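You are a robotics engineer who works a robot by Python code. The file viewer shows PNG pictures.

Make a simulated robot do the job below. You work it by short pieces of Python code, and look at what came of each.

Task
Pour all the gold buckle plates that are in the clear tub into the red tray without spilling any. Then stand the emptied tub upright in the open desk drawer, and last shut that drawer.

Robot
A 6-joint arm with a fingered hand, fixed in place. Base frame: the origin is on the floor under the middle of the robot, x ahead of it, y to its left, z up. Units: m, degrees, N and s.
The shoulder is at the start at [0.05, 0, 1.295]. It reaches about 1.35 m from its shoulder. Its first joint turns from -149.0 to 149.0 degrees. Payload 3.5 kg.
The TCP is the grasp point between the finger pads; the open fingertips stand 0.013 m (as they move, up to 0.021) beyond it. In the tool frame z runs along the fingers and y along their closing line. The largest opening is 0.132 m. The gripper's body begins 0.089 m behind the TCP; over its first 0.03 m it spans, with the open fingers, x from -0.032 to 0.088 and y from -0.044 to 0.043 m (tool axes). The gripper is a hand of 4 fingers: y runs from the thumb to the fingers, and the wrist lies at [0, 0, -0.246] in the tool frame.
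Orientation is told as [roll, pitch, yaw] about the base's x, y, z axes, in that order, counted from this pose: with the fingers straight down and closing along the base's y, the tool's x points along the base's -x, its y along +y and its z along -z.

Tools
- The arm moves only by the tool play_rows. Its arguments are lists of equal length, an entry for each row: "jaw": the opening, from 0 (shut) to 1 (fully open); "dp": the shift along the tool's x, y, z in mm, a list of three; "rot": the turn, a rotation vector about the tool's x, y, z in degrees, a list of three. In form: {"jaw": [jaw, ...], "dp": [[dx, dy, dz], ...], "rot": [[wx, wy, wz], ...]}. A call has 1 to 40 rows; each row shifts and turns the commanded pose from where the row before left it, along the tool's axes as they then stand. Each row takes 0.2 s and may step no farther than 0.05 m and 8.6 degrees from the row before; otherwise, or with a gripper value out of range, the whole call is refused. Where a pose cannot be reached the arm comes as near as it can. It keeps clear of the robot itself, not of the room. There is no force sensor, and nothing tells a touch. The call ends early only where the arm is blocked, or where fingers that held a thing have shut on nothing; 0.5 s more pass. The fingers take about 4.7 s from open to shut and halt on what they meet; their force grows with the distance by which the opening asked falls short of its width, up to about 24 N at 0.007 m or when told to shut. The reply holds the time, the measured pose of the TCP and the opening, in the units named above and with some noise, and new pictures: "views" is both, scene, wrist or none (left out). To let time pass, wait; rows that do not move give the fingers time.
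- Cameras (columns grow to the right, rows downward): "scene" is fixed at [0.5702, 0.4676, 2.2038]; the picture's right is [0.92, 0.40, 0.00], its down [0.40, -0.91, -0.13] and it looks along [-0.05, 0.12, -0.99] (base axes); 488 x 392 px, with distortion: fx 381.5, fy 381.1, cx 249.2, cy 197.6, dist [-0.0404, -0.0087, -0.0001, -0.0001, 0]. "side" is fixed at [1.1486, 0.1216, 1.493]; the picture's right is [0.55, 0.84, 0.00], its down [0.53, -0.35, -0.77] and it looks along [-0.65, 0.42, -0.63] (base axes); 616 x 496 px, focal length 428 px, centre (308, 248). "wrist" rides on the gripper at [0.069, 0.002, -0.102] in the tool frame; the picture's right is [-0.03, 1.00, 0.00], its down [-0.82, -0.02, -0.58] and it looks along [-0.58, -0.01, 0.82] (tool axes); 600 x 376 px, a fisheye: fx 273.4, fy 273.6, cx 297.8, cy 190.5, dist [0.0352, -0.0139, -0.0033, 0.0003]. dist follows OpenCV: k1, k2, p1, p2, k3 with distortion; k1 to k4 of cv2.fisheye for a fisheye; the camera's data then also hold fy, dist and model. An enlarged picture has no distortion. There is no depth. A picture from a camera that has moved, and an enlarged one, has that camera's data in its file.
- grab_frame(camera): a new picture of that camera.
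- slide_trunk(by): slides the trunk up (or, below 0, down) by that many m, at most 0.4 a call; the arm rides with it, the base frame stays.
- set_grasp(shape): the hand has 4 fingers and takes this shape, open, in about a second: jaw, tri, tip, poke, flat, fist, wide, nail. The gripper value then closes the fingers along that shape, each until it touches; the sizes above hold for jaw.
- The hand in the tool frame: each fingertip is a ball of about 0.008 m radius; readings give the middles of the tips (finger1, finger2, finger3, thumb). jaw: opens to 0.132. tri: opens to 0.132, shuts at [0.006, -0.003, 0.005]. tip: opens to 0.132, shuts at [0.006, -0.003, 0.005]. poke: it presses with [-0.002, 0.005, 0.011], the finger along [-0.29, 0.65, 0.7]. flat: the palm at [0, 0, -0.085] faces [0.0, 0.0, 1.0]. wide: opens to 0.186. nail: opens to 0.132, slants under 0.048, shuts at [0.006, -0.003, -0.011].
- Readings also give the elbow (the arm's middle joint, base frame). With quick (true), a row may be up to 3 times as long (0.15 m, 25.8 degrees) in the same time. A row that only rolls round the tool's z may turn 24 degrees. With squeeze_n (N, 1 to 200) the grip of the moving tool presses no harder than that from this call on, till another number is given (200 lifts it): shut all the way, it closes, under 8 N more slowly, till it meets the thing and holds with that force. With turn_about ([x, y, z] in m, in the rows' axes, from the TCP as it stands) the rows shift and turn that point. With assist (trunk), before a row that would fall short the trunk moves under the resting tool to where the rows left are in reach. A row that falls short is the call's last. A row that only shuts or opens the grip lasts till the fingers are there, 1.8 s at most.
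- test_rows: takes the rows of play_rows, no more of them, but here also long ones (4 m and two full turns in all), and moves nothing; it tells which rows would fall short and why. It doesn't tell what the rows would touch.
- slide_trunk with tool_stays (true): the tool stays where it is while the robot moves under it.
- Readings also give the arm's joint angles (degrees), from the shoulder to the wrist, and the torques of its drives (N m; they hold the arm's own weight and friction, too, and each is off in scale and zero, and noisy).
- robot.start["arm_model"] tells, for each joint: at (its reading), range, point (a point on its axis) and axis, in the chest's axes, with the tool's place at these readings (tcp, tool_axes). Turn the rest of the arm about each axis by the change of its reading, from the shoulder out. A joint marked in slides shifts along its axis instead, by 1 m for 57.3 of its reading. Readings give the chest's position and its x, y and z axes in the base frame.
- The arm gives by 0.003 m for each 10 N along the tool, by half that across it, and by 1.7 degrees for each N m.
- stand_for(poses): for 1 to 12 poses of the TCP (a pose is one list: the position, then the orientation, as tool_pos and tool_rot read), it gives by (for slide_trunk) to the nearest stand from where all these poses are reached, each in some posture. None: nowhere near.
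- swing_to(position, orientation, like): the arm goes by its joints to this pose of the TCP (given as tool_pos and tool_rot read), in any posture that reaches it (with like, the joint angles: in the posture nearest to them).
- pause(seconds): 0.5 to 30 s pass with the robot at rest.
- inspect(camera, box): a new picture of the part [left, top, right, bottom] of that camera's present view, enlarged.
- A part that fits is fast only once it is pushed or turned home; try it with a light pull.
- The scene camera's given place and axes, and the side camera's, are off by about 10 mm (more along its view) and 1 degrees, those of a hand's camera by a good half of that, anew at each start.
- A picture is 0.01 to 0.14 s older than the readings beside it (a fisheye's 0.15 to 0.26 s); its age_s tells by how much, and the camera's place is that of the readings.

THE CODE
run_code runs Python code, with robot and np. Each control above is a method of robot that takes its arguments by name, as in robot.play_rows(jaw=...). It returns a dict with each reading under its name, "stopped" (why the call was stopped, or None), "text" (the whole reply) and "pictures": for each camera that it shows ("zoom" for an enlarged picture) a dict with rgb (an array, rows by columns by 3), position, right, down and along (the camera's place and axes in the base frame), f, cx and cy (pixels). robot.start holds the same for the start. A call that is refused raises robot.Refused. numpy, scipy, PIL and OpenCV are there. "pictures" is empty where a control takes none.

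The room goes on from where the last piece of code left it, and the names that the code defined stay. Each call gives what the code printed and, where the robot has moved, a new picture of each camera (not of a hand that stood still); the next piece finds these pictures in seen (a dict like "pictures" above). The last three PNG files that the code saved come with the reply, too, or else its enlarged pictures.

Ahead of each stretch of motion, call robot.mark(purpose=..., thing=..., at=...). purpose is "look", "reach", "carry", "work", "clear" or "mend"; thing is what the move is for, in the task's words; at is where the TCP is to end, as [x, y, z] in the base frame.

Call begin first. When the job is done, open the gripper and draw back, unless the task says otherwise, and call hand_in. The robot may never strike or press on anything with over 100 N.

Request:
begin()

```text
The code runs in /workdir/runs/start0.
clock: 0.0
tool_pos: [0.6599, 0.3807, 1.0478]
tool_rot: [0.0, 0.0, 0.0]
width: 0.132
shape: jaw
fingertips: [[0.0181, 0.0747, 0.005], [-0.0184, 0.0734, 0.005], [-0.0176, -0.0741, 0.0052], [0.0183, -0.0736, 0.0047]]
joint angles: [-32.0, 0.0, 6.8, 6.8, 0.0, -90.0, -58.0]
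joint torques: [-0.04, 0.01, -0.25, 0.02, 0.0, -0.03, 0.0]
elbow: [0.5749, 0.3244, 1.2941]
trunk travel left (down, up): [-0.96, 0.01]
chest position: [0.001, 0.0005, 1.2944]
chest axes: [[1.0, 0.0, 0.0], [0.0, 1.0, 0.0], [0.0, 0.0, 1.0]]
at 0 s; pictures: scene, wrist, side
```

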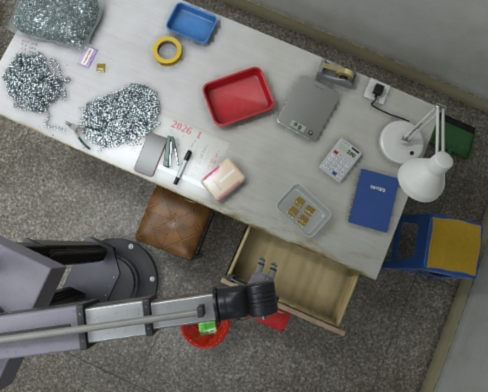

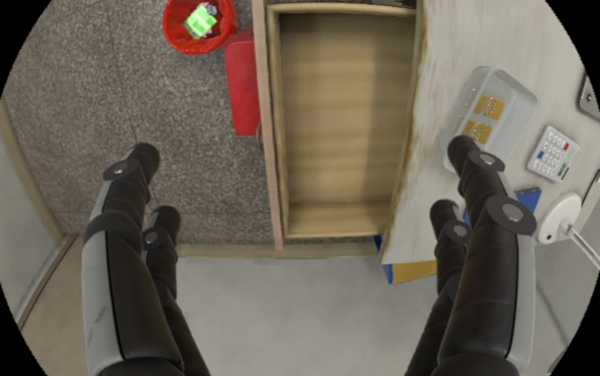

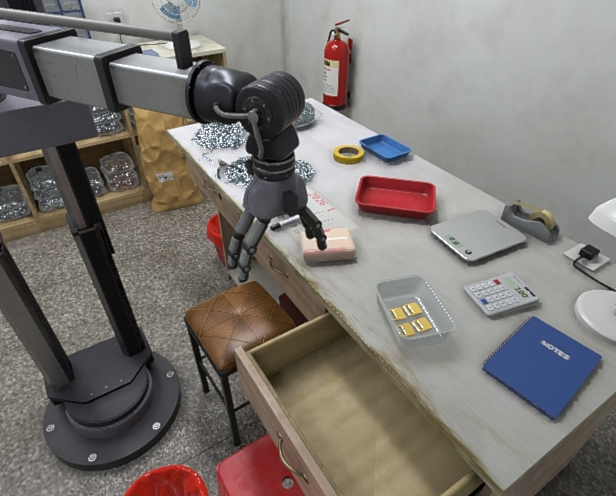

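```python
s=robot.start
for k,v in s.items():
    if k not in('pictures',): print(k,v)
for k,p in s['pictures'].items():
    print(k,{a:(b if a!='rgb' else b.shape) for a,b in p.items()})
from PIL import Image
def save(p,n): Image.fromarray(p['rgb']).save(n)
z1=robot.inspect(camera='side',box=[360,260,470,360])['pictures']['zoom']
z2=robot.inspect(camera='scene',box=[265,175,345,245])['pictures']['zoom']
z3=robot.inspect(camera='wrist',box=[420,50,560,190])['pictures']['zoom']
for z in(z1,z2,z3):print({a:(b if a!='rgb' else b.shape) for a,b in z.items()})
```

```text
stopped None
text clock: 0.0
tool_pos: [0.6599, 0.3807, 1.0478]
tool_rot: [0.0, 0.0, 0.0]
width: 0.132
shape: jaw
fingertips: [[0.0181, 0.0747, 0.005], [-0.0184, 0.0734, 0.005], [-0.0176, -0.0741, 0.0052], [0.0183, -0.0736, 0.0047]]
joint angles: [-32.0, 0.0, 6.8, 6.8, 0.0, -90.0, -58.0]
joint torques: [-0.04, 0.01, -0.25, 0.02, 0.0, -0.03, 0.0]
elbow: [0.5749, 0.3244, 1.2941]
trunk travel left (down, up): [-0.96, 0.01]
chest position: [0.001, 0.0005, 1.2944]
chest axes: [[1.0, 0.0, 0.0], [0.0, 1.0, 0.0], [0.0, 0.0, 1.0]]
clock 0.0
tool_pos [0.6599, 0.3807, 1.0478]
tool_rot [0.0, 0.0, 0.0]
width 0.132
shape jaw
fingertips [[0.0181, 0.0747, 0.005], [-0.0184, 0.0734, 0.005], [-0.0176, -0.0741, 0.0052], [0.0183, -0.0736, 0.0047]]
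joint angles [-32.0, 0.0, 6.8, 6.8, 0.0, -90.0, -58.0]
joint torques [-0.04, 0.01, -0.25, 0.02, 0.0, -0.03, 0.0]
elbow [0.5749, 0.3244, 1.2941]
trunk travel left (down, up) [-0.96, 0.01]
chest position [0.001, 0.0005, 1.2944]
chest axes [[1.0, 0.0, 0.0], [0.0, 1.0, 0.0], [0.0, 0.0, 1.0]]
arm_model {'at': [-32.0, 0.0, 6.84, 6.84, -0.01, -90.0, -58.0], 'range': [[-147.0, 147.0], [0.0, 0.0], [0.0, 18.0], [0.0, 18.0], [-164.0, 164.0], [-115.0, 115.0], [-172.0, 172.0]], 'point': [[0.05, 0.0, -0.11], [0.05, 0.0, 0.0], [0.4566, 0.2541, 0.0], [0.5748, 0.328, 0.0], [0.5748, 0.328, 0.0], [0.6596, 0.381, 0.0], [0.6596, 0.381, -0.065]], 'axis': [[0.0, 0.0, -1.0], [0.0, 0.0, 0.0], [0.848, 0.53, 0.0], [0.848, 0.53, 0.0], [0.848, 0.53, 0.0], [0.53, -0.848, 0.0001], [0.0, -0.0001, -1.0]], 'slides': [False, False, True, True, False, False, False], 'tcp': [0.6596, 0.381, -0.2463], 'tool_axes': [[-1.0, 0.0, 0.0], [0.0, 1.0, -0.0001], [0.0, -0.0001, -1.0]]}
scene {'position': array([0.5702, 0.4676, 2.2038]), 'right': array([0.9151, 0.4031, 0.    ]), 'down': array([ 0.3999, -0.9078, -0.1262]), 'along': array([-0.0509,  0.1154, -0.992 ]), 'f': 381.5, 'cx': 249.2, 'cy': 197.6, 'fy': 381.1, 'dist': array([-0.0404, -0.0087, -0.0001, -0.0001,  0.    ]), 'model': 'radial', 'age_s': 0.097, 'rgb': (392, 488, 3)}
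wrist {'position': array([0.5908, 0.3826, 1.1498]), 'right': array([ 2.580e-02,  9.997e-01, -5.000e-04]), 'down': array([ 0.8157, -0.0207,  0.5781]), 'along': array([ 0.5779, -0.0153, -0.8159]), 'f': 273.4, 'cx': 297.8, 'cy': 190.5, 'fy': 273.6, 'dist': array([ 0.0352, -0.0139, -0.0033,  0.0003]), 'model': 'fisheye', 'age_s': 0.236, 'rgb': (376, 600, 3)}
side {'position': array([1.1486, 0.1216, 1.493 ]), 'right': array([0.5469, 0.8372, 0.    ]), 'down': array([ 0.5313, -0.3471, -0.7728]), 'along': array([-0.647 ,  0.4227, -0.6346]), 'f': 428.5, 'cx': 308.0, 'cy': 248.0, 'age_s': 0.096, 'rgb': (496, 616, 3)}
{'position': array([1.1486, 0.1216, 1.493 ]), 'right': array([0.5469, 0.8372, 0.    ]), 'down': array([ 0.5313, -0.3471, -0.7728]), 'along': array([-0.647 ,  0.4227, -0.6346]), 'f': 2125.5, 'cx': -222.7, 'cy': -59.5, 'age_s': 0.096, 'rgb': (496, 616, 3)}
{'position': array([0.5702, 0.4676, 2.2038]), 'right': array([0.9151, 0.4031, 0.    ]), 'down': array([ 0.3999, -0.9078, -0.1262]), 'along': array([-0.0509,  0.1154, -0.992 ]), 'f': 2125.1, 'cx': -67.9, 'cy': 126.3, 'age_s': 0.097, 'rgb': (392, 488, 3)}
{'position': array([0.5908, 0.3826, 1.1498]), 'right': array([ 2.580e-02,  9.997e-01, -5.000e-04]), 'down': array([ 0.8157, -0.0207,  0.5781]), 'along': array([ 0.5779, -0.0153, -0.8159]), 'f': 530.5, 'cx': -252.7, 'cy': 528.6, 'age_s': 0.236, 'rgb': (600, 600, 3)}
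at 0 s; pictures: 002_zoom.png, 003_zoom.png, 004_zoom.png
```

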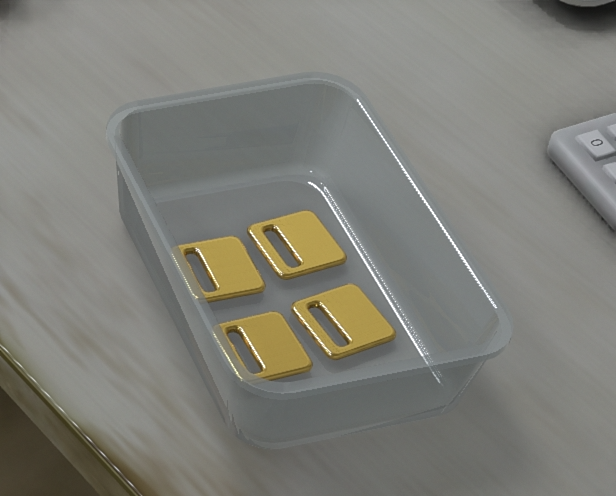

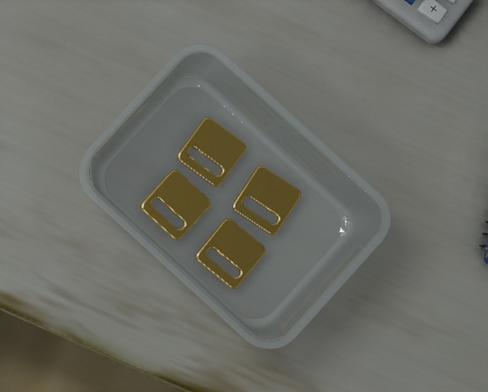

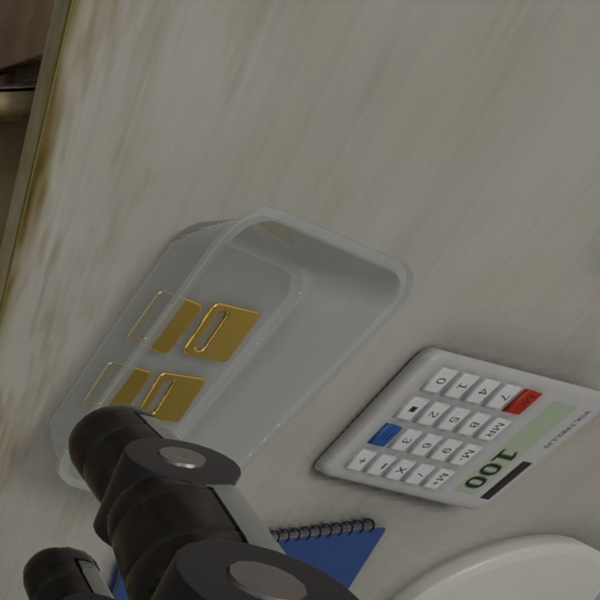

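```python
import cv2
def ray(p,u,v):
    f=p['f'];fy=p.get('fy',f)
    K=np.array([[f,0,p['cx']],[0,fy,p['cy']],[0,0,1.]])
    pt=np.array([[[u,v]]],float)
    if p.get('model')=='fisheye':
        x,y=cv2.fisheye.undistortPoints(pt,K,np.array(p['dist'],float)).ravel()
    elif p.get('model')=='radial':
        x,y=cv2.undistortPoints(pt,K,np.array(p['dist'],float)).ravel()
    else: x=(u-p['cx'])/f;y=(v-p['cy'])/fy
    d=x*np.array(p['right'])+y*np.array(p['down'])+np.array(p['along'])
    return np.array(p['position'],float),d/np.linalg.norm(d)
def onz(p,u,v,z):
    o,d=ray(p,u,v);return o+d*(z-o[2])/d[2]
def tri(*obs):
    A=np.zeros((3,3));b=np.zeros(3);R=[ray(*o) for o in obs]
    for o,d in R:
        M=np.eye(3)-np.outer(d,d);A+=M;b+=M@o
    X=np.linalg.solve(A,b)
    return X,[round(float(np.linalg.norm(np.cross(X-o,d))),4) for o,d in R]
def proj(p,X):
    X=np.atleast_2d(X)-p['position']
    c=np.stack([X@p['right'],X@p['down'],X@p['along']],1)
    f=p['f'];fy=p.get('fy',f)
    K=np.array([[f,0,p['cx']],[0,fy,p['cy']],[0,0,1.]])
    if p.get('model')=='fisheye':
        return cv2.fisheye.projectPoints(c[None],np.zeros(3),np.zeros(3),K,np.array(p['dist'],float))[0].reshape(-1,2)
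    return cv2.projectPoints(c,np.zeros(3),np.zeros(3),K,np.array(p.get('dist',np.zeros(5)),float))[0].reshape(-1,2)
np.set_printoptions(precision=4,suppress=True)
def Z(c,b): return robot.inspect(camera=c,box=b)['pictures']['zoom']
P0=s['pictures']
zt1=Z('side',[345,160,445,240]);zt2=Z('scene',[195,55,285,135])
zd1=Z('side',[225,300,495,496])
```

```text
at 0 s; pictures: 005_zoom.png, 006_zoom.png, 007_zoom.png
```

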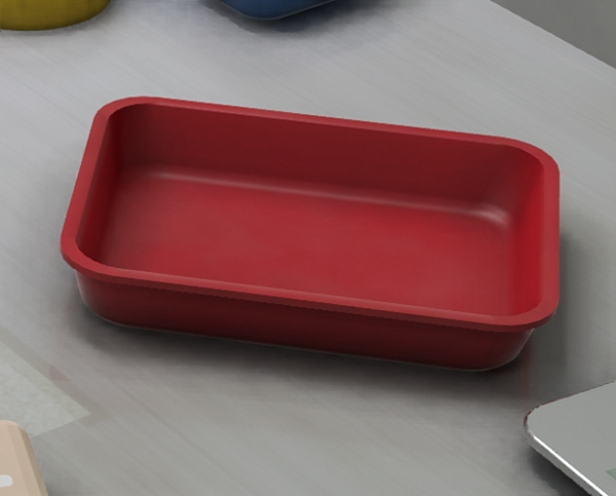

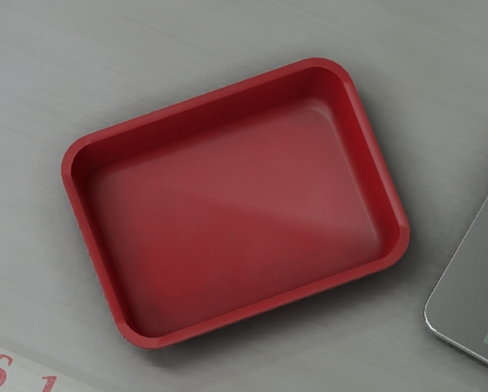

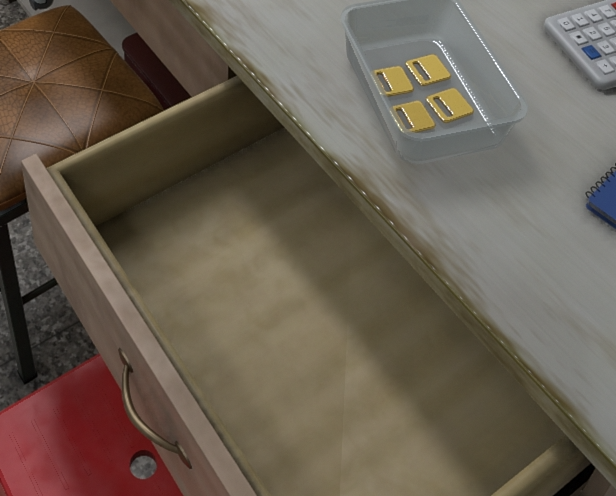

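```python
zd2=Z('scene',[210,210,380,350]);zd3=Z('wrist',[220,0,440,270]);zd4=Z('side',[225,300,345,400])
```

```text
at 0 s; pictures: 008_zoom.png, 009_zoom.png, 010_zoom.png
```

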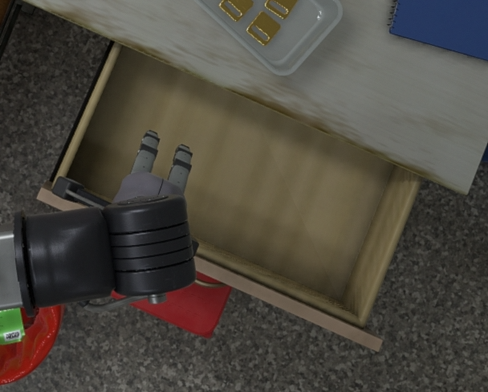

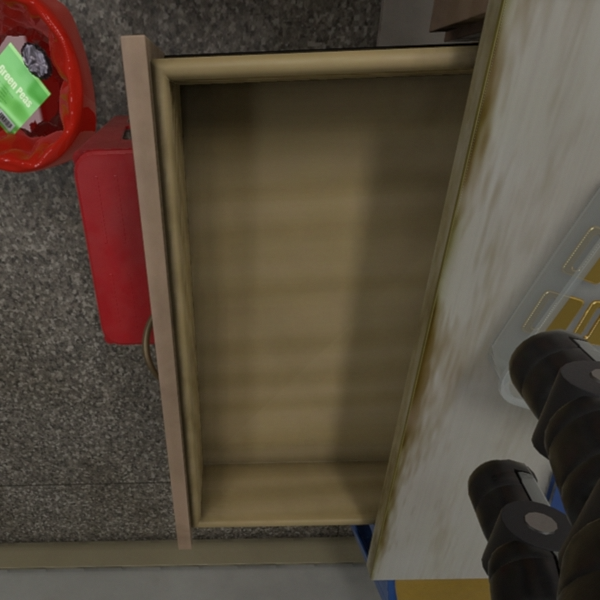

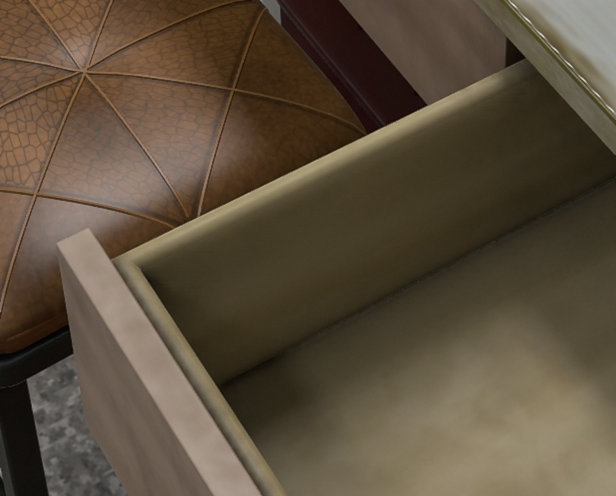

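```python
pts={
'A':[(z1,298,243),(z2,212,150),(z3,222,332)],
'B':[(z1,220,267),(z2,175,204),(z3,165,322)],
'C':[(z1,343,320),(z2,267,199),(z3,172,398)],
'D':[(z1,265,345),(z2,231,253)],
'frontL_out':[(zd4,57,244),(zd2,38,197),(zd3,121,36)],
'frontL_in':[(zd4,88,228),(zd3,145,35)],
'frontR_out':[(zd2,378,351),(zd3,178,549)],
'frontR_in':[(zd2,383,340),(zd3,191,548)],
'tubc1':[(z1,118,108),(z2,81,175),(z3,255,211)],
'tubc2':[(z1,343,78),(z2,197,45),(z3,411,269)],
'tubc3':[(z1,508,345),(z2,390,215)],
'tubc4':[(z1,246,392),(z2,272,349)],
'tray1':[(zt1,108,103),(zt2,67,151)],
'tray2':[(zt1,548,151),(zt2,335,61)],
'tray3':[(zt1,545,320),(zt2,405,255)],
'tray4':[(zt1,68,267),(zt2,135,346)],
'deskcorner':[(zd2,467,194),(zd3,372,579),(P0['side'],503,493)],
}
for k,o in pts.items(): print(k,*tri(*o))
zc1=Z('side',[450,260,560,330]);zc2=Z('scene',[310,130,375,190]);zc3=Z('side',[460,300,616,496])
```

```text
A [0.6966 0.7075 0.7499] [0.0137, 0.0195, 0.0163]
B [0.6883 0.6642 0.7503] [0.0131, 0.0206, 0.0161]
C [0.744  0.6901 0.7531] [0.0141, 0.0191, 0.0166]
D [0.7286 0.651  0.7249] [0.0118, 0.0118]
frontL_out [0.5383 0.3086 0.6863] [0.0079, 0.0172, 0.0114]
frontL_in [0.5497 0.3301 0.6976] [0.0011, 0.0011]
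frontR_out [1.0209 0.3148 0.7586] [0.0096, 0.0096]
frontR_in [1.022  0.3302 0.7567] [0.0095, 0.0095]
tubc1 [0.6183 0.6521 0.8012] [0.0126, 0.0199, 0.0142]
tubc2 [0.6541 0.7638 0.7947] [0.015, 0.0184, 0.0143]
tubc3 [0.8116 0.7106 0.769 ] [0.0092, 0.0092]
tubc4 [0.7714 0.5946 0.7741] [0.0086, 0.0086]
tray1 [0.1482 0.9898 0.7376] [0.0103, 0.0103]
tray2 [0.3237 1.1524 0.7405] [0.0129, 0.0129]
tray3 [0.4462 1.0188 0.7496] [0.0146, 0.0146]
tray4 [0.2716 0.8608 0.7418] [0.0128, 0.0128]
deskcorner [1.0724 0.5481 0.7522] [0.016, 0.0163, 0.0139]
at 0 s; pictures: 011_zoom.png, 012_zoom.png, 013_zoom.png
```

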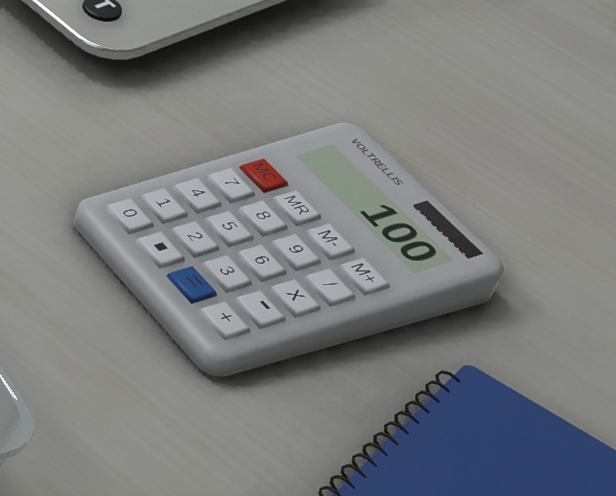

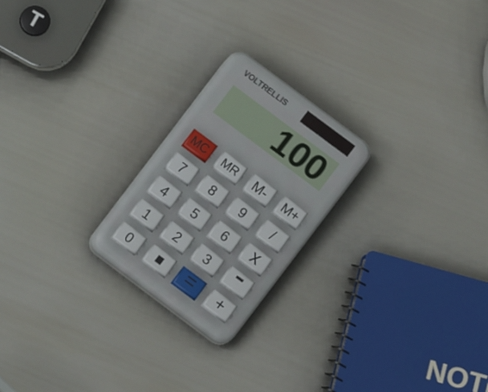

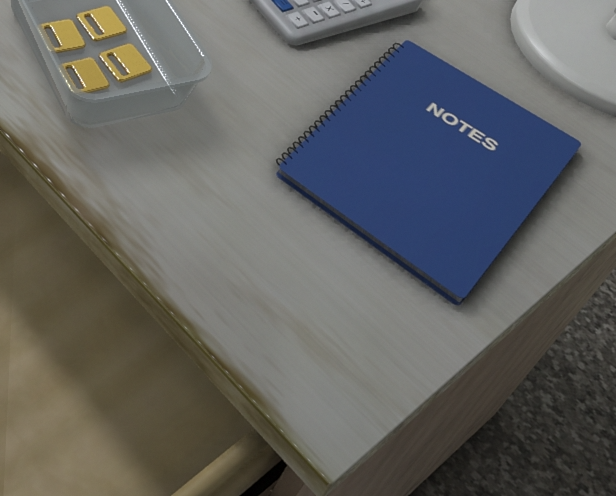

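```python
from scipy.spatial.transform import Rotation as Rot
R0=np.diag([-1.,1,-1])
def RofRPY(r): return Rot.from_euler('xyz',r,degrees=True).as_matrix()@R0
def RPYof(R): return Rot.from_matrix(R@R0.T).as_euler('xyz',degrees=True)
tips=np.array(s['tool_pos'])+np.array(s['fingertips'])@RofRPY(s['tool_rot']).T
print(tips)
def mark(p,X,n,col=(255,0,0),r=3):
    im=p['rgb'].copy()
    for i,(u,v) in enumerate(proj(p,X)):
        cv2.circle(im,(int(round(u)),int(round(v))),r,col,1);cv2.putText(im,str(i),(int(u)+4,int(v)-4),0,0.4,col)
    Image.fromarray(im).save(n)
zf1=Z('side',[215,195,340,295]);zf2=Z('scene',[235,245,300,300])
mark(zf1,tips,'a.png');mark(zf2,tips,'b.png');mark(P0['wrist'],tips,'c.png')
print(proj(zf1,tips),proj(zf2,tips),proj(P0['wrist'],tips))
```

```text
[[0.6418 0.4554 1.0428]
 [0.6783 0.4541 1.0428]
 [0.6775 0.3066 1.0426]
 [0.6416 0.3071 1.0431]]
[[464.7036 158.6775]
 [519.4745 212.597 ]
 [133.8294 368.7655]
 [ 86.0277 305.3035]] [[256.3835 102.426 ]
 [334.0113 140.3243]
 [193.5183 466.5259]
 [115.5282 430.0573]] [[453.925  144.6424]
 [433.994  205.3448]
 [163.4871 209.3284]
 [143.4451 151.561 ]]
at 0 s; pictures: a.png, b.png, c.png
```

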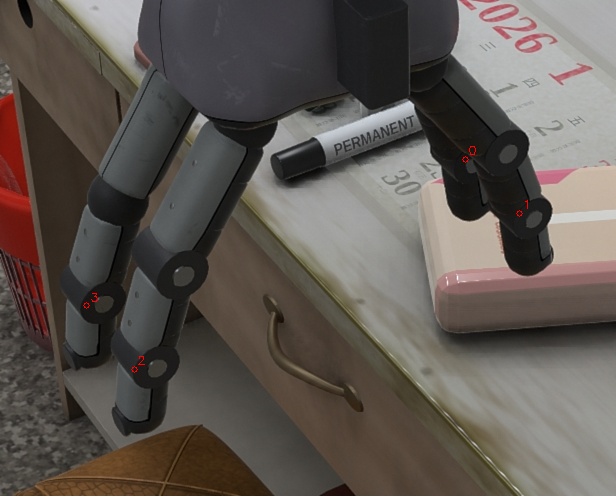

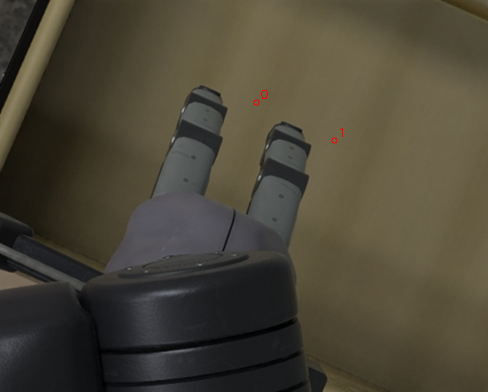

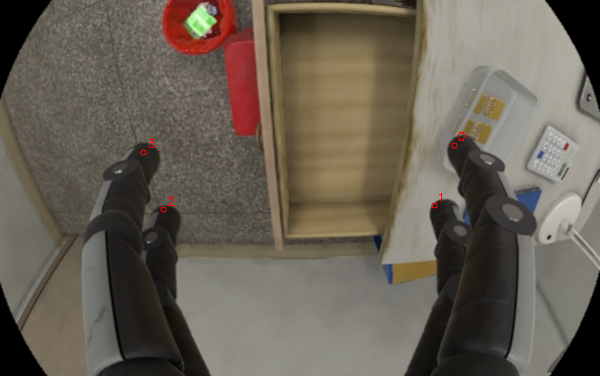

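```python
zw1=Z('wrist',[100,120,220,240]);zw2=Z('wrist',[400,120,520,240])
mark(zw1,tips,'a.png');mark(zw2,tips,'b.png')
print(proj(zw1,tips),proj(zw2,tips))
zb=Z('side',[20,320,220,480])
th=np.linspace(0,2*np.pi,24,endpoint=False)
mark(zb,np.array([[0,0,0.]]),'c.png')
```

```text
[[1536.3795  159.6035]
 [1434.4055  407.4905]
 [ 359.581   423.1935]
 [ 259.9597  188.9705]] [[ 224.2352  177.5686]
 [ 133.2012  398.8619]
 [-826.3144  412.8803]
 [-915.2482  203.7851]]
at 0 s; pictures: a.png, b.png, c.png
```

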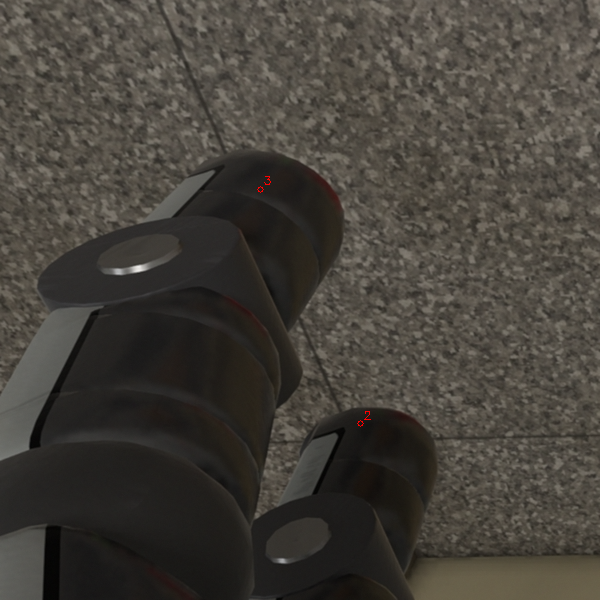

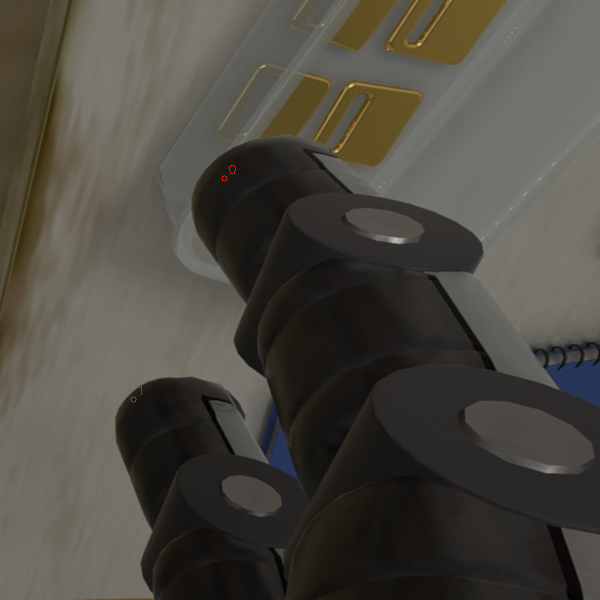

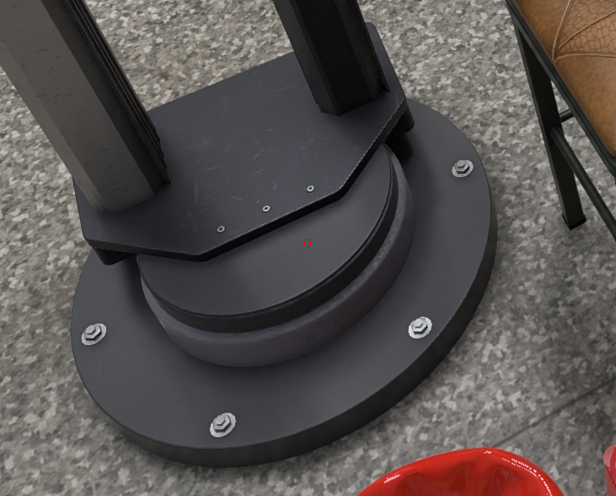

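```python
ze1=Z('scene',[90,180,230,310]);ze2=Z('side',[175,270,305,385]);ze3=Z('scene',[335,160,425,290])
```

```text
at 0 s; pictures: 019_zoom.png, 020_zoom.png, 021_zoom.png
```

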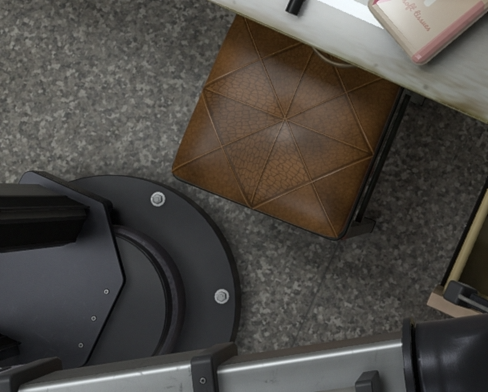

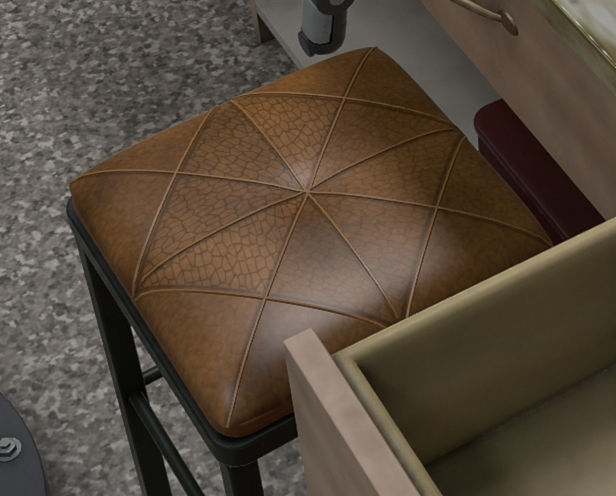

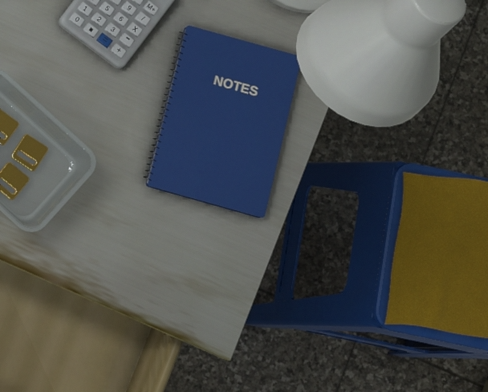

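```python
zg1=Z('scene',[130,0,250,90]);zg2=Z('side',[320,120,430,180]);zg3=Z('scene',[130,105,260,215])
```

```text
at 0 s; pictures: 022_zoom.png, 023_zoom.png, 024_zoom.png
```

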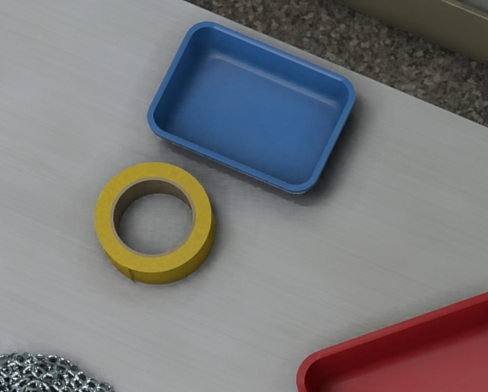

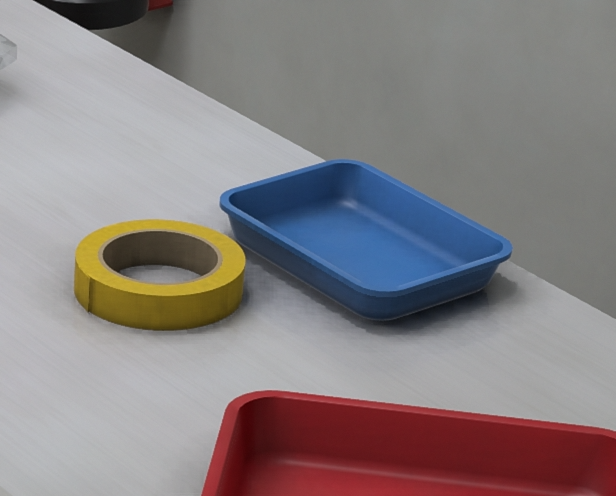

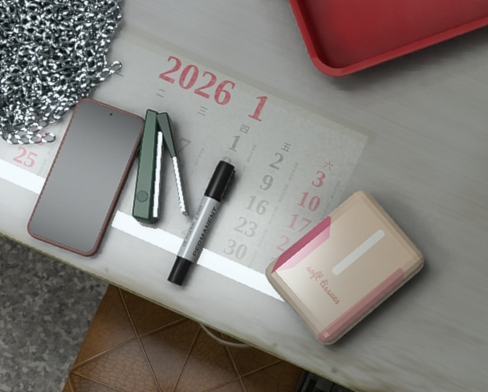

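```python
zh1=Z('scene',[265,50,400,150]);zh2=Z('side',[420,185,616,285]);zh3=Z('wrist',[480,160,600,270])
```

```text
at 0 s; pictures: 025_zoom.png, 026_zoom.png, 027_zoom.png
```

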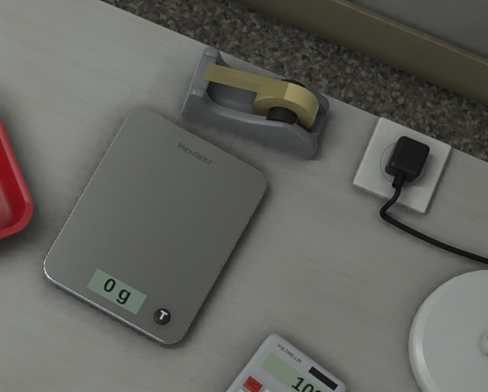

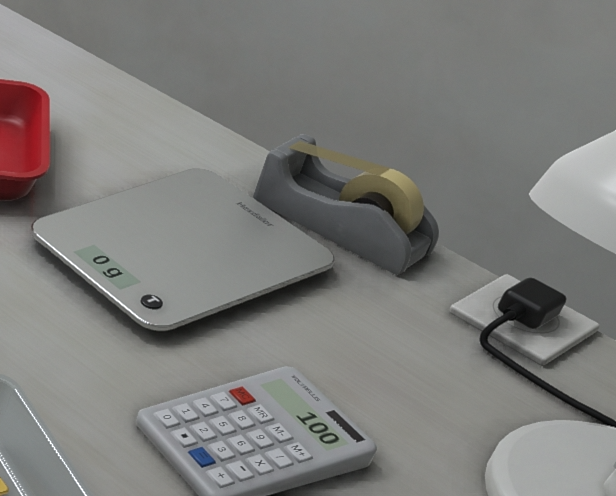

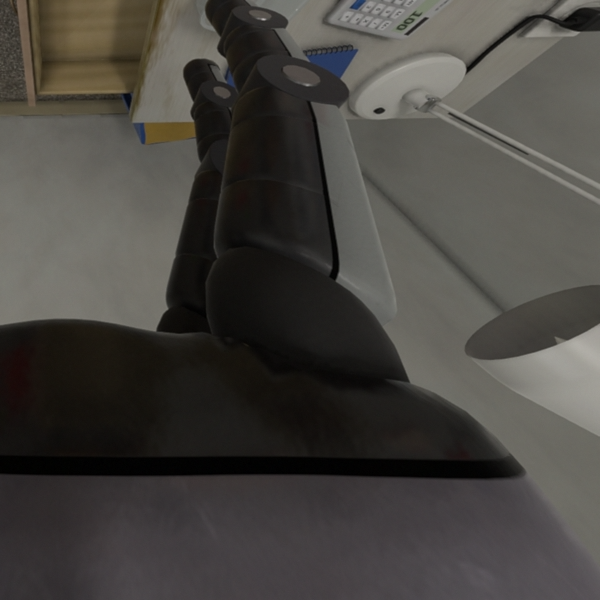

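```python
from scipy.optimize import least_squares
def camname(p):
    if abs(p['position'][2]-2.2038)<1e-3: return 'scene'
    if np.allclose(p['position'],[1.1486,0.1216,1.493],atol=1e-3): return 'side'
    return 'wrist'
pts.update({
'MC':[(z3,522,402),(zc1,263,174),(zc2,199,144)],
'eq':[(z3,386,434),(zc1,191,283),(zc2,189,282)],
'k0':[(z3,442,380),(zc1,129,213),(zc2,129,237)],
'kdot':[(z3,414,408),(zc1,160,247),(zc2,159,260)],
'kplus':[(z3,361,461),(zc1,225,317),(zc2,219,304)],
'T':[(zh1,162,316),(zh2,152,301)],
'nb1':[(zc1,467,365),(zc2,369,251),(z3,386,528)],
'nb2':[(zc3,462,298),(ze3,265,216)],
'nb3':[(zc3,279,170),(ze3,147,184)],
'deskcorner':[(ze3,231,360),(zd3,373,579),(zc3,329,485)],
'stool':[(ze1,285,120),(ze2,307,191)],
'bolt1':[(ze1,157,199),(zb,462,165)],
'bolt2':[(ze1,221,296),(zb,420,324)],
'scr1':[(ze1,106.5,292),(zb,310,188)],
'scr3':[(ze1,81,345),(zb,220.5,229)],
'tape':[(zg1,153.5,217),(zg2,160,256)],
'sock1':[(zh1,353,181),(zh2,450,307)],
'sock2':[(zh1,425,212),(zh2,542,361)],
'sock3':[(zh1,451,146),(zh2,599,323)],
})
known=[(tips[0],[(zf1,468,198),(zf2,205,101),(zw2,265,205)]),
(tips[1],[(zf1,528,252),(zf2,287,138),(zw2,175,433)]),
(tips[2],[(zf1,140,408),(zw1,375,467)]),
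(tips[3],[(zf1,88,346),(zw1,272,219)])]
CN=['scene','side','wrist']
def corr(p,c):
    # c: 6 params in camera frame
    M=np.stack([p['right'],p['down'],p['along']],1)
    q=dict(p);q['position']=np.array(p['position'])+M@c[:3]
    M2=M@Rot.from_rotvec(c[3:]).as_matrix()
    q['right'],q['down'],q['along']=M2.T
    return q
def angres(p,u,v,X):
    o,d=ray(p,u,v);e=X-o;e/=np.linalg.norm(e)
    return (e-d)
names=list(pts)
loose={'tubc1','tubc2','tubc3','tubc4','tray1','tray2','tray3','tray4'}
def res(x):
    C=dict(zip(CN,x[:18].reshape(3,6)));X=x[18:].reshape(-1,3);r=[]
    for n,Xi in zip(names,X):
        for p,u,v in pts[n]:
            sg=(5 if n in loose else 1.5)/p['f']
            r+=list(angres(corr(p,C[camname(p)]),u,v,Xi)/sg)
    for Xi,ob in known:
        for p,u,v in ob:
            sg=0.0015/np.linalg.norm(Xi-p['position'])
            r+=list(angres(corr(p,C[camname(p)]),u,v,Xi)/sg)
    for n in CN:
        k=0.55 if n=='wrist' else 1
        r+=list(C[n][:3]/(k*np.array([.007,.007,.012])))+list(C[n][3:]/(k*np.radians(0.8)))
    D=dict(zip(names,X))
    for a,b,sg in[('nb1','nb2',.001),('nb1','nb3',.001),('A','B',.0005),('A','C',.0005),('A','D',.0005),('frontL_out','frontR_out',.001),('frontL_in','frontR_in',.001),('bolt1','bolt2',.001),('tray1','tray3',.002),('tray2','tray4',.002),('A','deskcorner',.006)]:
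        r.append((D[a][2]-D[b][2])/sg)
    return np.array(r)
x0=np.r_[np.zeros(18),np.concatenate([tri(*pts[n])[0] for n in names])]
sol=least_squares(res,x0,loss='soft_l1',x_scale=0.01)
C=dict(zip(CN,sol.x[:18].reshape(3,6)))
for n in CN:print(n,C[n][:3],np.degrees(C[n][3:]))
def cc(p): return corr(p,C[camname(p)])
for n,X in zip(names,sol.x[18:].reshape(-1,3)): print(n,X,tri(*[(cc(p),u,v) for p,u,v in pts[n]])[1])
for X,ob in known: print(X,[(proj(cc(p),X)[0]-(u,v)).round(1) for p,u,v in ob])
print(sol.cost)
cov=np.linalg.inv(sol.jac.T@sol.jac);print(np.sqrt(np.diag(cov))[18:24])
```

```text
scene [0.0078 0.0027 0.0262] [-0.0577  0.763  -0.    ]
side [ 0.0008 -0.0083 -0.0029] [ 0.4287 -0.2422 -0.4018]
wrist [-0.0021 -0.0042  0.0038] [ 0.1167 -0.5674  0.0758]
A [0.7011 0.7032 0.7632] [0.0002, 0.0002, 0.0001]
B [0.6929 0.6612 0.7632] [0.0012, 0.0011, 0.0002]
C [0.7473 0.6875 0.7632] [0.0006, 0.0001, 0.0006]
D [0.7393 0.6465 0.7633] [0.0011, 0.0011]
frontL_out [0.5507 0.3134 0.7213] [0.0005, 0.0013, 0.0008]
frontL_in [0.55   0.3292 0.721 ] [0.0002, 0.0002]
frontR_out [1.0511 0.3121 0.7213] [0.0005, 0.0005]
frontR_in [1.0514 0.3283 0.7209] [0.0002, 0.0002]
tubc1 [0.6251 0.6478 0.8165] [0.003, 0.0018, 0.0021]
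tubc2 [0.661  0.7583 0.8086] [0.0036, 0.0032, 0.0037]
tubc3 [0.8187 0.7029 0.807 ] [0.0006, 0.0006]
tubc4 [0.7801 0.5908 0.8107] [0.0015, 0.0015]
tray1 [0.1916 0.9563 0.7948] [0.0032, 0.0032]
tray2 [0.3541 1.1177 0.7925] [0.0007, 0.0007]
tray3 [0.469  0.9963 0.7952] [0.0029, 0.0029]
tray4 [0.3057 0.8394 0.7923] [0.0003, 0.0003]
deskcorner [1.0727 0.5504 0.7569] [0.0014, 0.0015, 0.0014]
MC [0.7527 0.9325 0.7742] [0.0007, 0.0003, 0.0006]
eq [0.7783 0.8553 0.7712] [0.0001, 0.0001, 0.0002]
k0 [0.7363 0.8656 0.7721] [0.0002, 0.0002, 0.0001]
kdot [0.7575 0.8601 0.7722] [0.0004, 0.0002, 0.0003]
kplus [0.7994 0.85   0.7724] [0.0007, 0.0002, 0.0006]
T [0.6364 0.962  0.7759] [0.0002, 0.0002]
nb1 [0.8682 0.9158 0.7681] [0.0002, 0.0001, 0.0002]
nb2 [1.0439 0.7302 0.7682] [0.001, 0.001]
nb3 [0.8977 0.7078 0.7678] [0.0004, 0.0004]
stool [0.2404 0.4482 0.4682] [0.0008, 0.0008]
bolt1 [0.0011 0.2127 0.0424] [0.0001, 0.0001]
bolt2 [0.1858 0.1004 0.0424] [0.0, 0.0]
scr1 [0.02   0.0453 0.1497] [0.0, 0.0]
scr3 [ 0.0189 -0.0545  0.148 ] [0.0005, 0.0005]
tape [-0.005   1.0455  0.7779] [0.0001, 0.0001]
sock1 [0.7695 1.1925 0.7596] [0.0006, 0.0006]
sock2 [0.8529 1.19   0.7613] [0.0018, 0.0018]
sock3 [0.8527 1.2708 0.7653] [0.0004, 0.0004]
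[0.6418 0.4554 1.0428] [array([3.9, 0.1]), array([0. , 2.1]), array([8. , 0.2])]
[0.6783 0.4541 1.0428] [array([-2.,  1.]), array([-2.7,  3.7]), array([-2., -3.])]
[0.6775 0.3066 1.0426] [array([ 0.7, -0. ]), array([-2.4, -8.6])]
[0.6416 0.3071 1.0431] [array([ 5.7, -2.4]), array([-1.1,  5. ])]
20.366375460736528
[0.0021 0.0037 0.0041 0.002  0.0033 0.0041]
at 0 s; pictures: none, as the robot has not moved
```

```python
def rrect(cx,cy,yaw,L,W,r,z,n=10):
    P=[]
    for i,(sx,sy) in enumerate([(1,1),(-1,1),(-1,-1),(1,-1)]):
        for a in np.linspace(0,np.pi/2,n)+i*np.pi/2:
            P.append([sx*(L/2-r)+r*np.cos(a),sy*(W/2-r)+r*np.sin(a)])
    P=np.array(P);a=np.radians(yaw);Rm=np.array([[np.cos(a),-np.sin(a)],[np.sin(a),np.cos(a)]])
    P=P@Rm.T+[cx,cy];return np.c_[P,np.full(len(P),z)]
def sdf(X,cx,cy,yaw,L,W,r):
    a=np.radians(yaw);d=X[:2]-[cx,cy];q=np.abs([d[0]*np.cos(a)+d[1]*np.sin(a),-d[0]*np.sin(a)+d[1]*np.cos(a)])-[L/2-r,W/2-r]
    return np.linalg.norm(np.maximum(q,0))+min(max(q),0)-r
def fitrim(obs,x0):
    f=lambda x:[sdf(onz(p,u,v,x[6]),*x[:6]) for p,L in obs for u,v in L]
    so=least_squares(f,x0,x_scale=[.01,.01,1,.01,.01,.01,.01]);return so.x,np.abs(so.fun).max()
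obs=[(cc(z1),[(107,130),(130,101),(220,86),(310,72),(355,88),(430,198),(505,312),(512,335),(490,359),(380,381),(270,399),(232,385),(170,263)]),
(cc(z2),[(80,177),(88,153),(130,103),(175,54),(200,44),(222,52),(300,121),(380,192),(391,217),(383,240),(340,290),(295,338),(270,349),(247,341),(170,273),(90,202)]),
(cc(z3),[(265,207),(335,234),(402,263),(413,280),(408,298),(240,220),(170,305),(350,372)])]
tub,e=fitrim(obs,[.72,.675,-19,.18,.13,.02,.81]);print(tub,e)
obs2=[(cc(zt1),[(140,97),(330,117),(510,139),(559,175),(559,290),(520,324),(300,297),(100,273),(61,243),(80,170),(100,112)]),
(cc(zt2),[(62,168),(80,139),(190,98),(305,59),(348,73),(380,148),(409,228),(392,263),(280,304),(160,347),(120,331),(90,252)])]
tray,e=fitrim(obs2,[.33,.98,45,.24,.18,.02,.795]);print(tray,e)
def draw(p,Ls,n):
    im=p['rgb'].copy()
    for X in Ls:
        cv2.polylines(im,[np.round(proj(p,X)*16).astype(np.int32)],True,(0,255,0),1,cv2.LINE_AA,4)
    Image.fromarray(im).save(n)
bot=rrect(tub[0],tub[1],tub[2],tub[3]-.022,tub[4]-.022,.015,.758)
draw(cc(z1),[rrect(*tub),bot],'a.png');draw(cc(z3),[rrect(*tub),bot],'b.png')
print('floor corner',tri((cc(zd4),217,385),(cc(zd3),181,87)))
print('floor far corner',tri((cc(zd2),343,301),(cc(zd3),203,464)))
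print('wall top corner',tri((cc(zd4),135,263),(cc(zd3),170,80)))
for z in(.60,.61,.62,.63): print(z,onz(cc(zd4),230,379,z),onz(cc(zd4),600,186,z),onz(cc(zd3),203,464,z),onz(cc(zd3),380,461,z),onz(cc(zd2),343,301,z))
print('edge',[onz(cc(zd3),u,v,.758) for u,v in[(499,0),(440,270),(373,579)]],[onz(cc(zd2),u,v,.758) for u,v in[(20,0),(250,99),(467,194)]])
Z('side',[370,300,470,360])
```

```text
[  0.722    0.6735 -19.5309   0.1803   0.131    0.0244   0.8128] 0.0057957323869475
[ 0.3292  0.9785 44.1611  0.2415  0.1802  0.031   0.7944] 0.002184224662883427
floor corner (array([0.5832, 0.356 , 0.6192]), [0.0131, 0.0131])
floor far corner (array([1.0213, 0.3418, 0.5849]), [0.0012, 0.0012])
wall top corner (array([0.5739, 0.342 , 0.713 ]), [0.0017, 0.0017])
0.6 [0.5786 0.3794 0.6   ] [0.5798 0.6043 0.6   ] [1.0097 0.3416 0.6   ] [1.011  0.5927 0.6   ] [1.017  0.3442 0.6   ]
0.61 [0.5849 0.3766 0.61  ] [0.5861 0.5989 0.61  ] [1.002  0.3423 0.61  ] [1.0033 0.5889 0.61  ] [1.0142 0.345  0.61  ]
0.62 [0.5912 0.3738 0.62  ] [0.5924 0.5936 0.62  ] [0.9943 0.343  0.62  ] [0.9955 0.585  0.62  ] [1.0114 0.3458 0.62  ]
0.63 [0.5975 0.3709 0.63  ] [0.5987 0.5883 0.63  ] [0.9866 0.3437 0.63  ] [0.9878 0.5811 0.63  ] [1.0086 0.3467 0.63  ]
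edge [array([0.5448, 0.5461, 0.758 ]), array([0.7015, 0.5476, 0.758 ]), array([1.0707, 0.5519, 0.758 ])] [array([0.4227, 0.5475, 0.758 ]), array([0.7595, 0.5502, 0.758 ]), array([1.0726, 0.5507, 0.758 ])]
at 0 s; pictures: a.png, b.png
```

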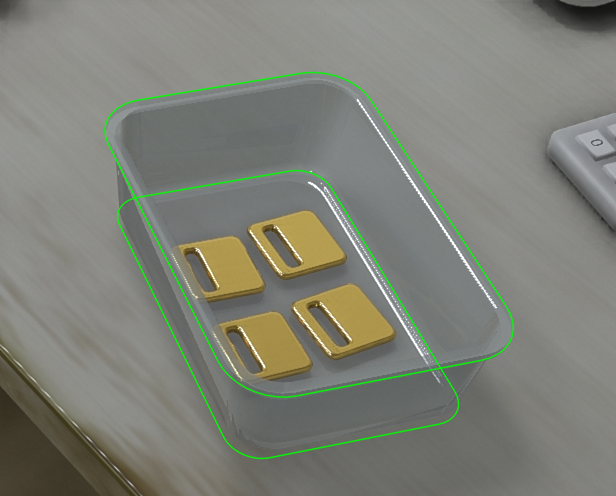

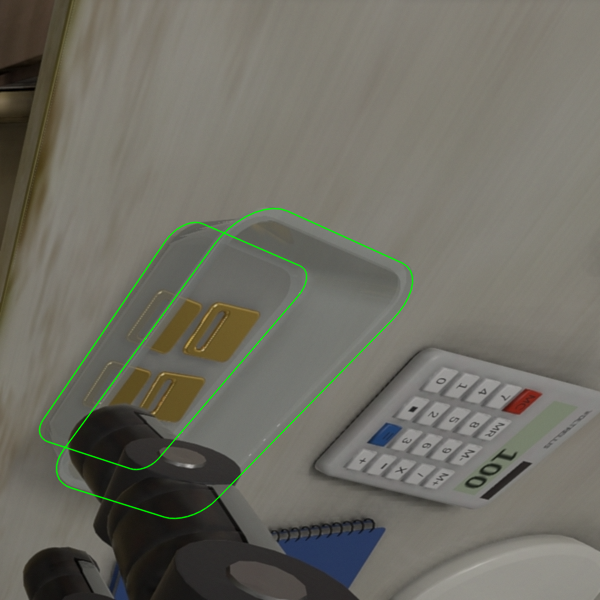

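```python
def onx(p,u,v,x):
    o,d=ray(p,u,v);return o+d*(x-o[0])/d[0]
for u,v in[(183,275),(158,368),(509,154),(536,217)]:
    print(onx(cc(zf1),u,v,0.6599+.018+.0115)-s['tool_pos'])
for p,u,v in[(zw1,138,252),(zw2,383,224),(zw2,528,433)]:
    print(onx(cc(p),u,v,0.6599-.018-.0115)-s['tool_pos'])
for p,u,v in[(zw1,298,540),(zw2,252,494)]:
    print(onx(cc(p),u,v,0.6599+.018-.0115)-s['tool_pos'])
print('lamp',tri((cc(ze3),297,45),(cc(zh2),530,193),(cc(zh3),465,350)))
print(robot.test_rows(jaw=[1]*6,dp=[[0,0,45]]*6,rot=[[0,0,0]]*6)['text'])
print(robot.test_rows(jaw=[1],dp=[[0,100,400]],rot=[[0,0,0]])['text'])
za=Z('side',[385,310,465,355]);zb2=Z('side',[370,270,430,320]);zb3=Z('wrist',[455,55,545,125])
```

```text
[ 0.0295 -0.0601  0.0515]
[ 0.0295 -0.0715  0.0196]
[0.0295 0.0577 0.0504]
[0.0295 0.0693 0.0198]
[-0.0295 -0.067   0.0217]
[-0.0295  0.066   0.0215]
[-0.0295  0.0565  0.0508]
[ 0.0065 -0.0672  0.0207]
[0.0065 0.0673 0.0202]
lamp (array([0.9284, 0.7909, 1.1153]), [0.0492, 0.0082, 0.0541])
would fall short: row 1, 2, 3, 4, 5, 6 (row 1: the arm can't take that pose from this posture; short by 0.044 m and 0.0 degrees; no clear posture reaches the last pose from here; with assist the robot looks for a place from which the rows are in reach)
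fingertips at the last pose, as now bent (base frame): [[0.642, 0.455, 0.773], [0.678, 0.455, 0.773], [0.678, 0.307, 0.773], [0.642, 0.307, 0.773]]
would fall short: row 1 (row 1: the arm can't take that pose from this posture; short by 0.412 m and 0.0 degrees; the last pose is in reach with the trunk moved by -0.4 m; with assist the robot looks for a place from which the rows are in reach)
fingertips at the last pose, as now bent (base frame): [[0.642, 0.555, 0.643], [0.678, 0.555, 0.643], [0.678, 0.407, 0.643], [0.642, 0.407, 0.643]]
at 0 s; pictures: scene, wrist, side, 031_zoom.png, 032_zoom.png, 033_zoom.png
```

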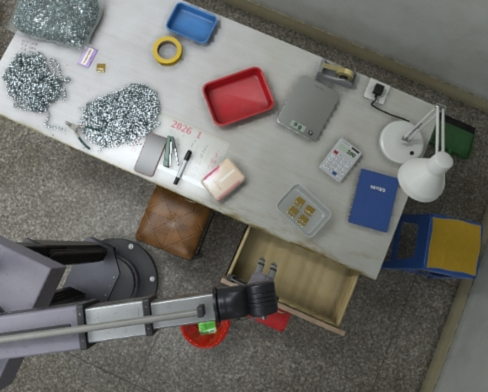

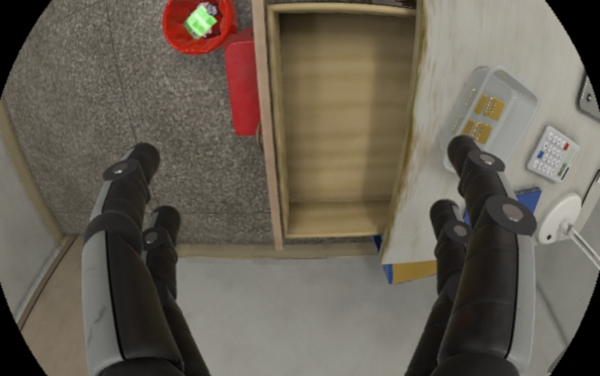

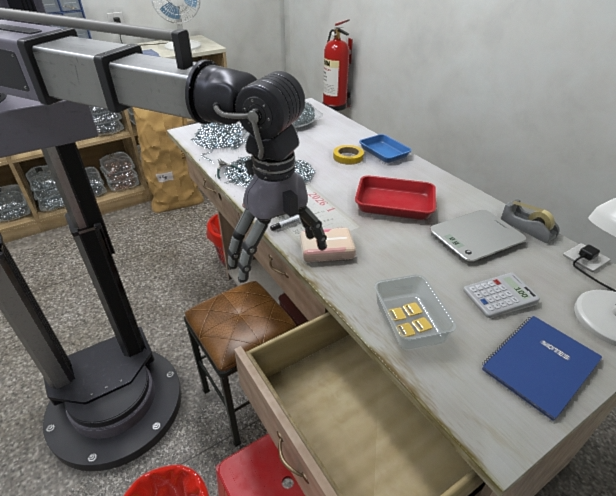

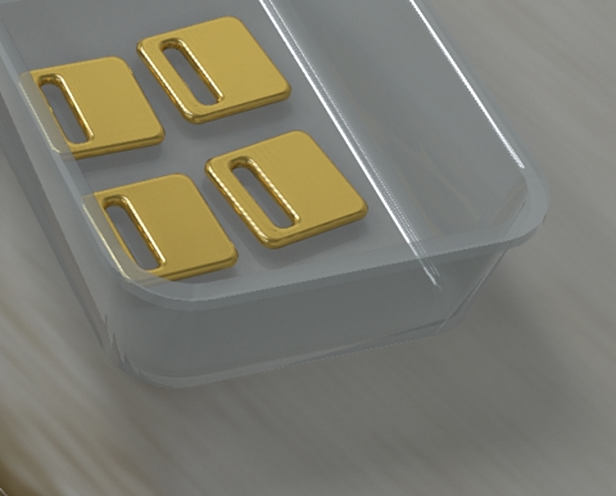

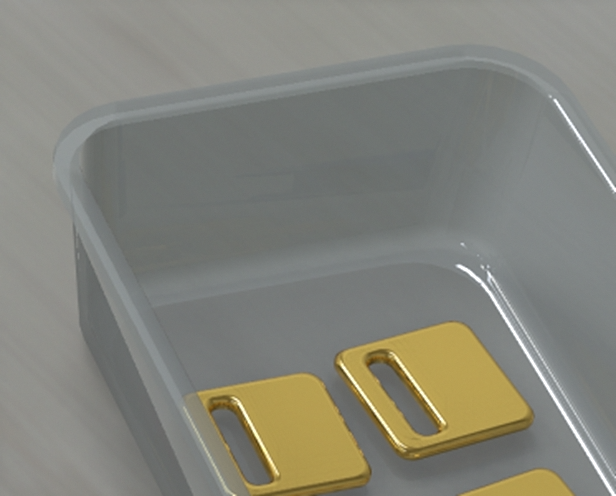

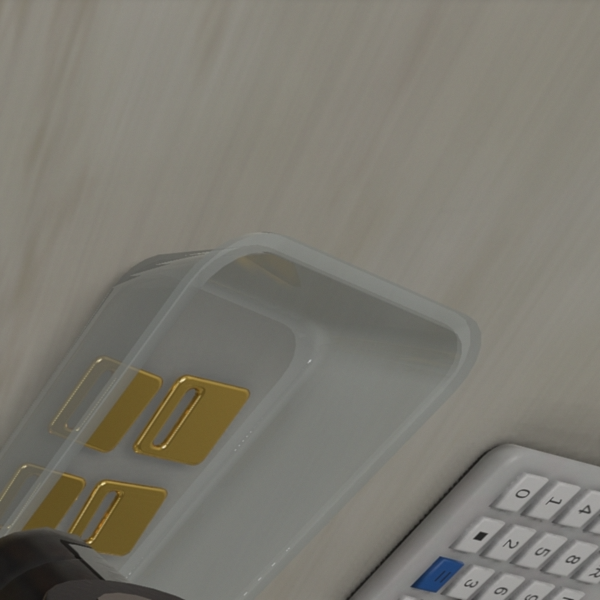

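```python
for d in(1,2,4,8,15,30,-5):
    print(d,robot.test_rows(jaw=[1],dp=[[0,0,d]],rot=[[0,0,0]])['text'].split('\n')[0])
print(robot.test_rows(jaw=[1]*20,dp=[[0,10,2]]*20,rot=[[0,0,0]]*20)['text'])
r=robot.test_rows(jaw=[1]*5,dp=[[0,40,0]]*5,rot=[[0,0,3]]*5);print(r)
print(robot.stand_for(poses=[[0.72,0.67,0.79,0,0,-20]]))
print(robot.stand_for(poses=[[0.72,0.67,0.79,0,0,-20],[0.72,0.67,0.81,0,0,-20]]))
print([a for a in dir(robot) if not a.startswith('_')])
```

```text
1 every row is in reach
2 every row is in reach
4 would fall short: row 1 (row 1: the arm can't take that pose from this posture; short by 0.004 m and 0.0 degrees; no clear posture reaches the last pose from here; with assist the robot looks for a place from which the rows are in reach)
8 would fall short: row 1 (row 1: the arm can't take that pose from this posture; short by 0.008 m and 0.0 degrees; no clear posture reaches the last pose from here; with assist the robot looks for a place from which the rows are in reach)
15 would fall short: row 1 (row 1: the arm can't take that pose from this posture; short by 0.015 m and 0.0 degrees; no clear posture reaches the last pose from here; with assist the robot looks for a place from which the rows are in reach)
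30 would fall short: row 1 (row 1: the arm can't take that pose from this posture; short by 0.03 m and 0.0 degrees; no clear posture reaches the last pose from here; with assist the robot looks for a place from which the rows are in reach)
-5 would fall short: row 1 (row 1: the arm can't take that pose from this posture; short by 0.005 m and 0.0 degrees; no clear posture reaches the last pose from here; with assist the robot looks for a place from which the rows are in reach)
would fall short: row 2, 4, 6, 8, 10, 12, 14, 16, 18, 20 (row 2: the arm can't take that pose from this posture; short by 0.011 m and 0.0 degrees; no clear posture reaches the last pose from here; with assist the robot looks for a place from which the rows are in reach)
fingertips at the last pose, as now bent (base frame): [[0.642, 0.655, 1.003], [0.678, 0.655, 1.003], [0.678, 0.507, 1.003], [0.642, 0.507, 1.003]]
{'stopped': None, 'text': 'every row is in reach\nfingertips at the last pose, as now bent (base frame): [[0.682, 0.655, 1.043], [0.717, 0.646, 1.043], [0.679, 0.503, 1.043], [0.644, 0.512, 1.043]]', 'every row is in reach': '', 'fingertips at the last pose, as now bent (base frame)': [[0.682, 0.655, 1.043], [0.717, 0.646, 1.043], [0.679, 0.503, 1.043], [0.644, 0.512, 1.043]], 'pictures': {}}
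{'stopped': None, 'text': 'by: None', 'by': None, 'pictures': {}}
{'stopped': None, 'text': 'by: None', 'by': None, 'pictures': {}}
['Refused', 'start']
at 0 s; pictures: scene, wrist, side
```

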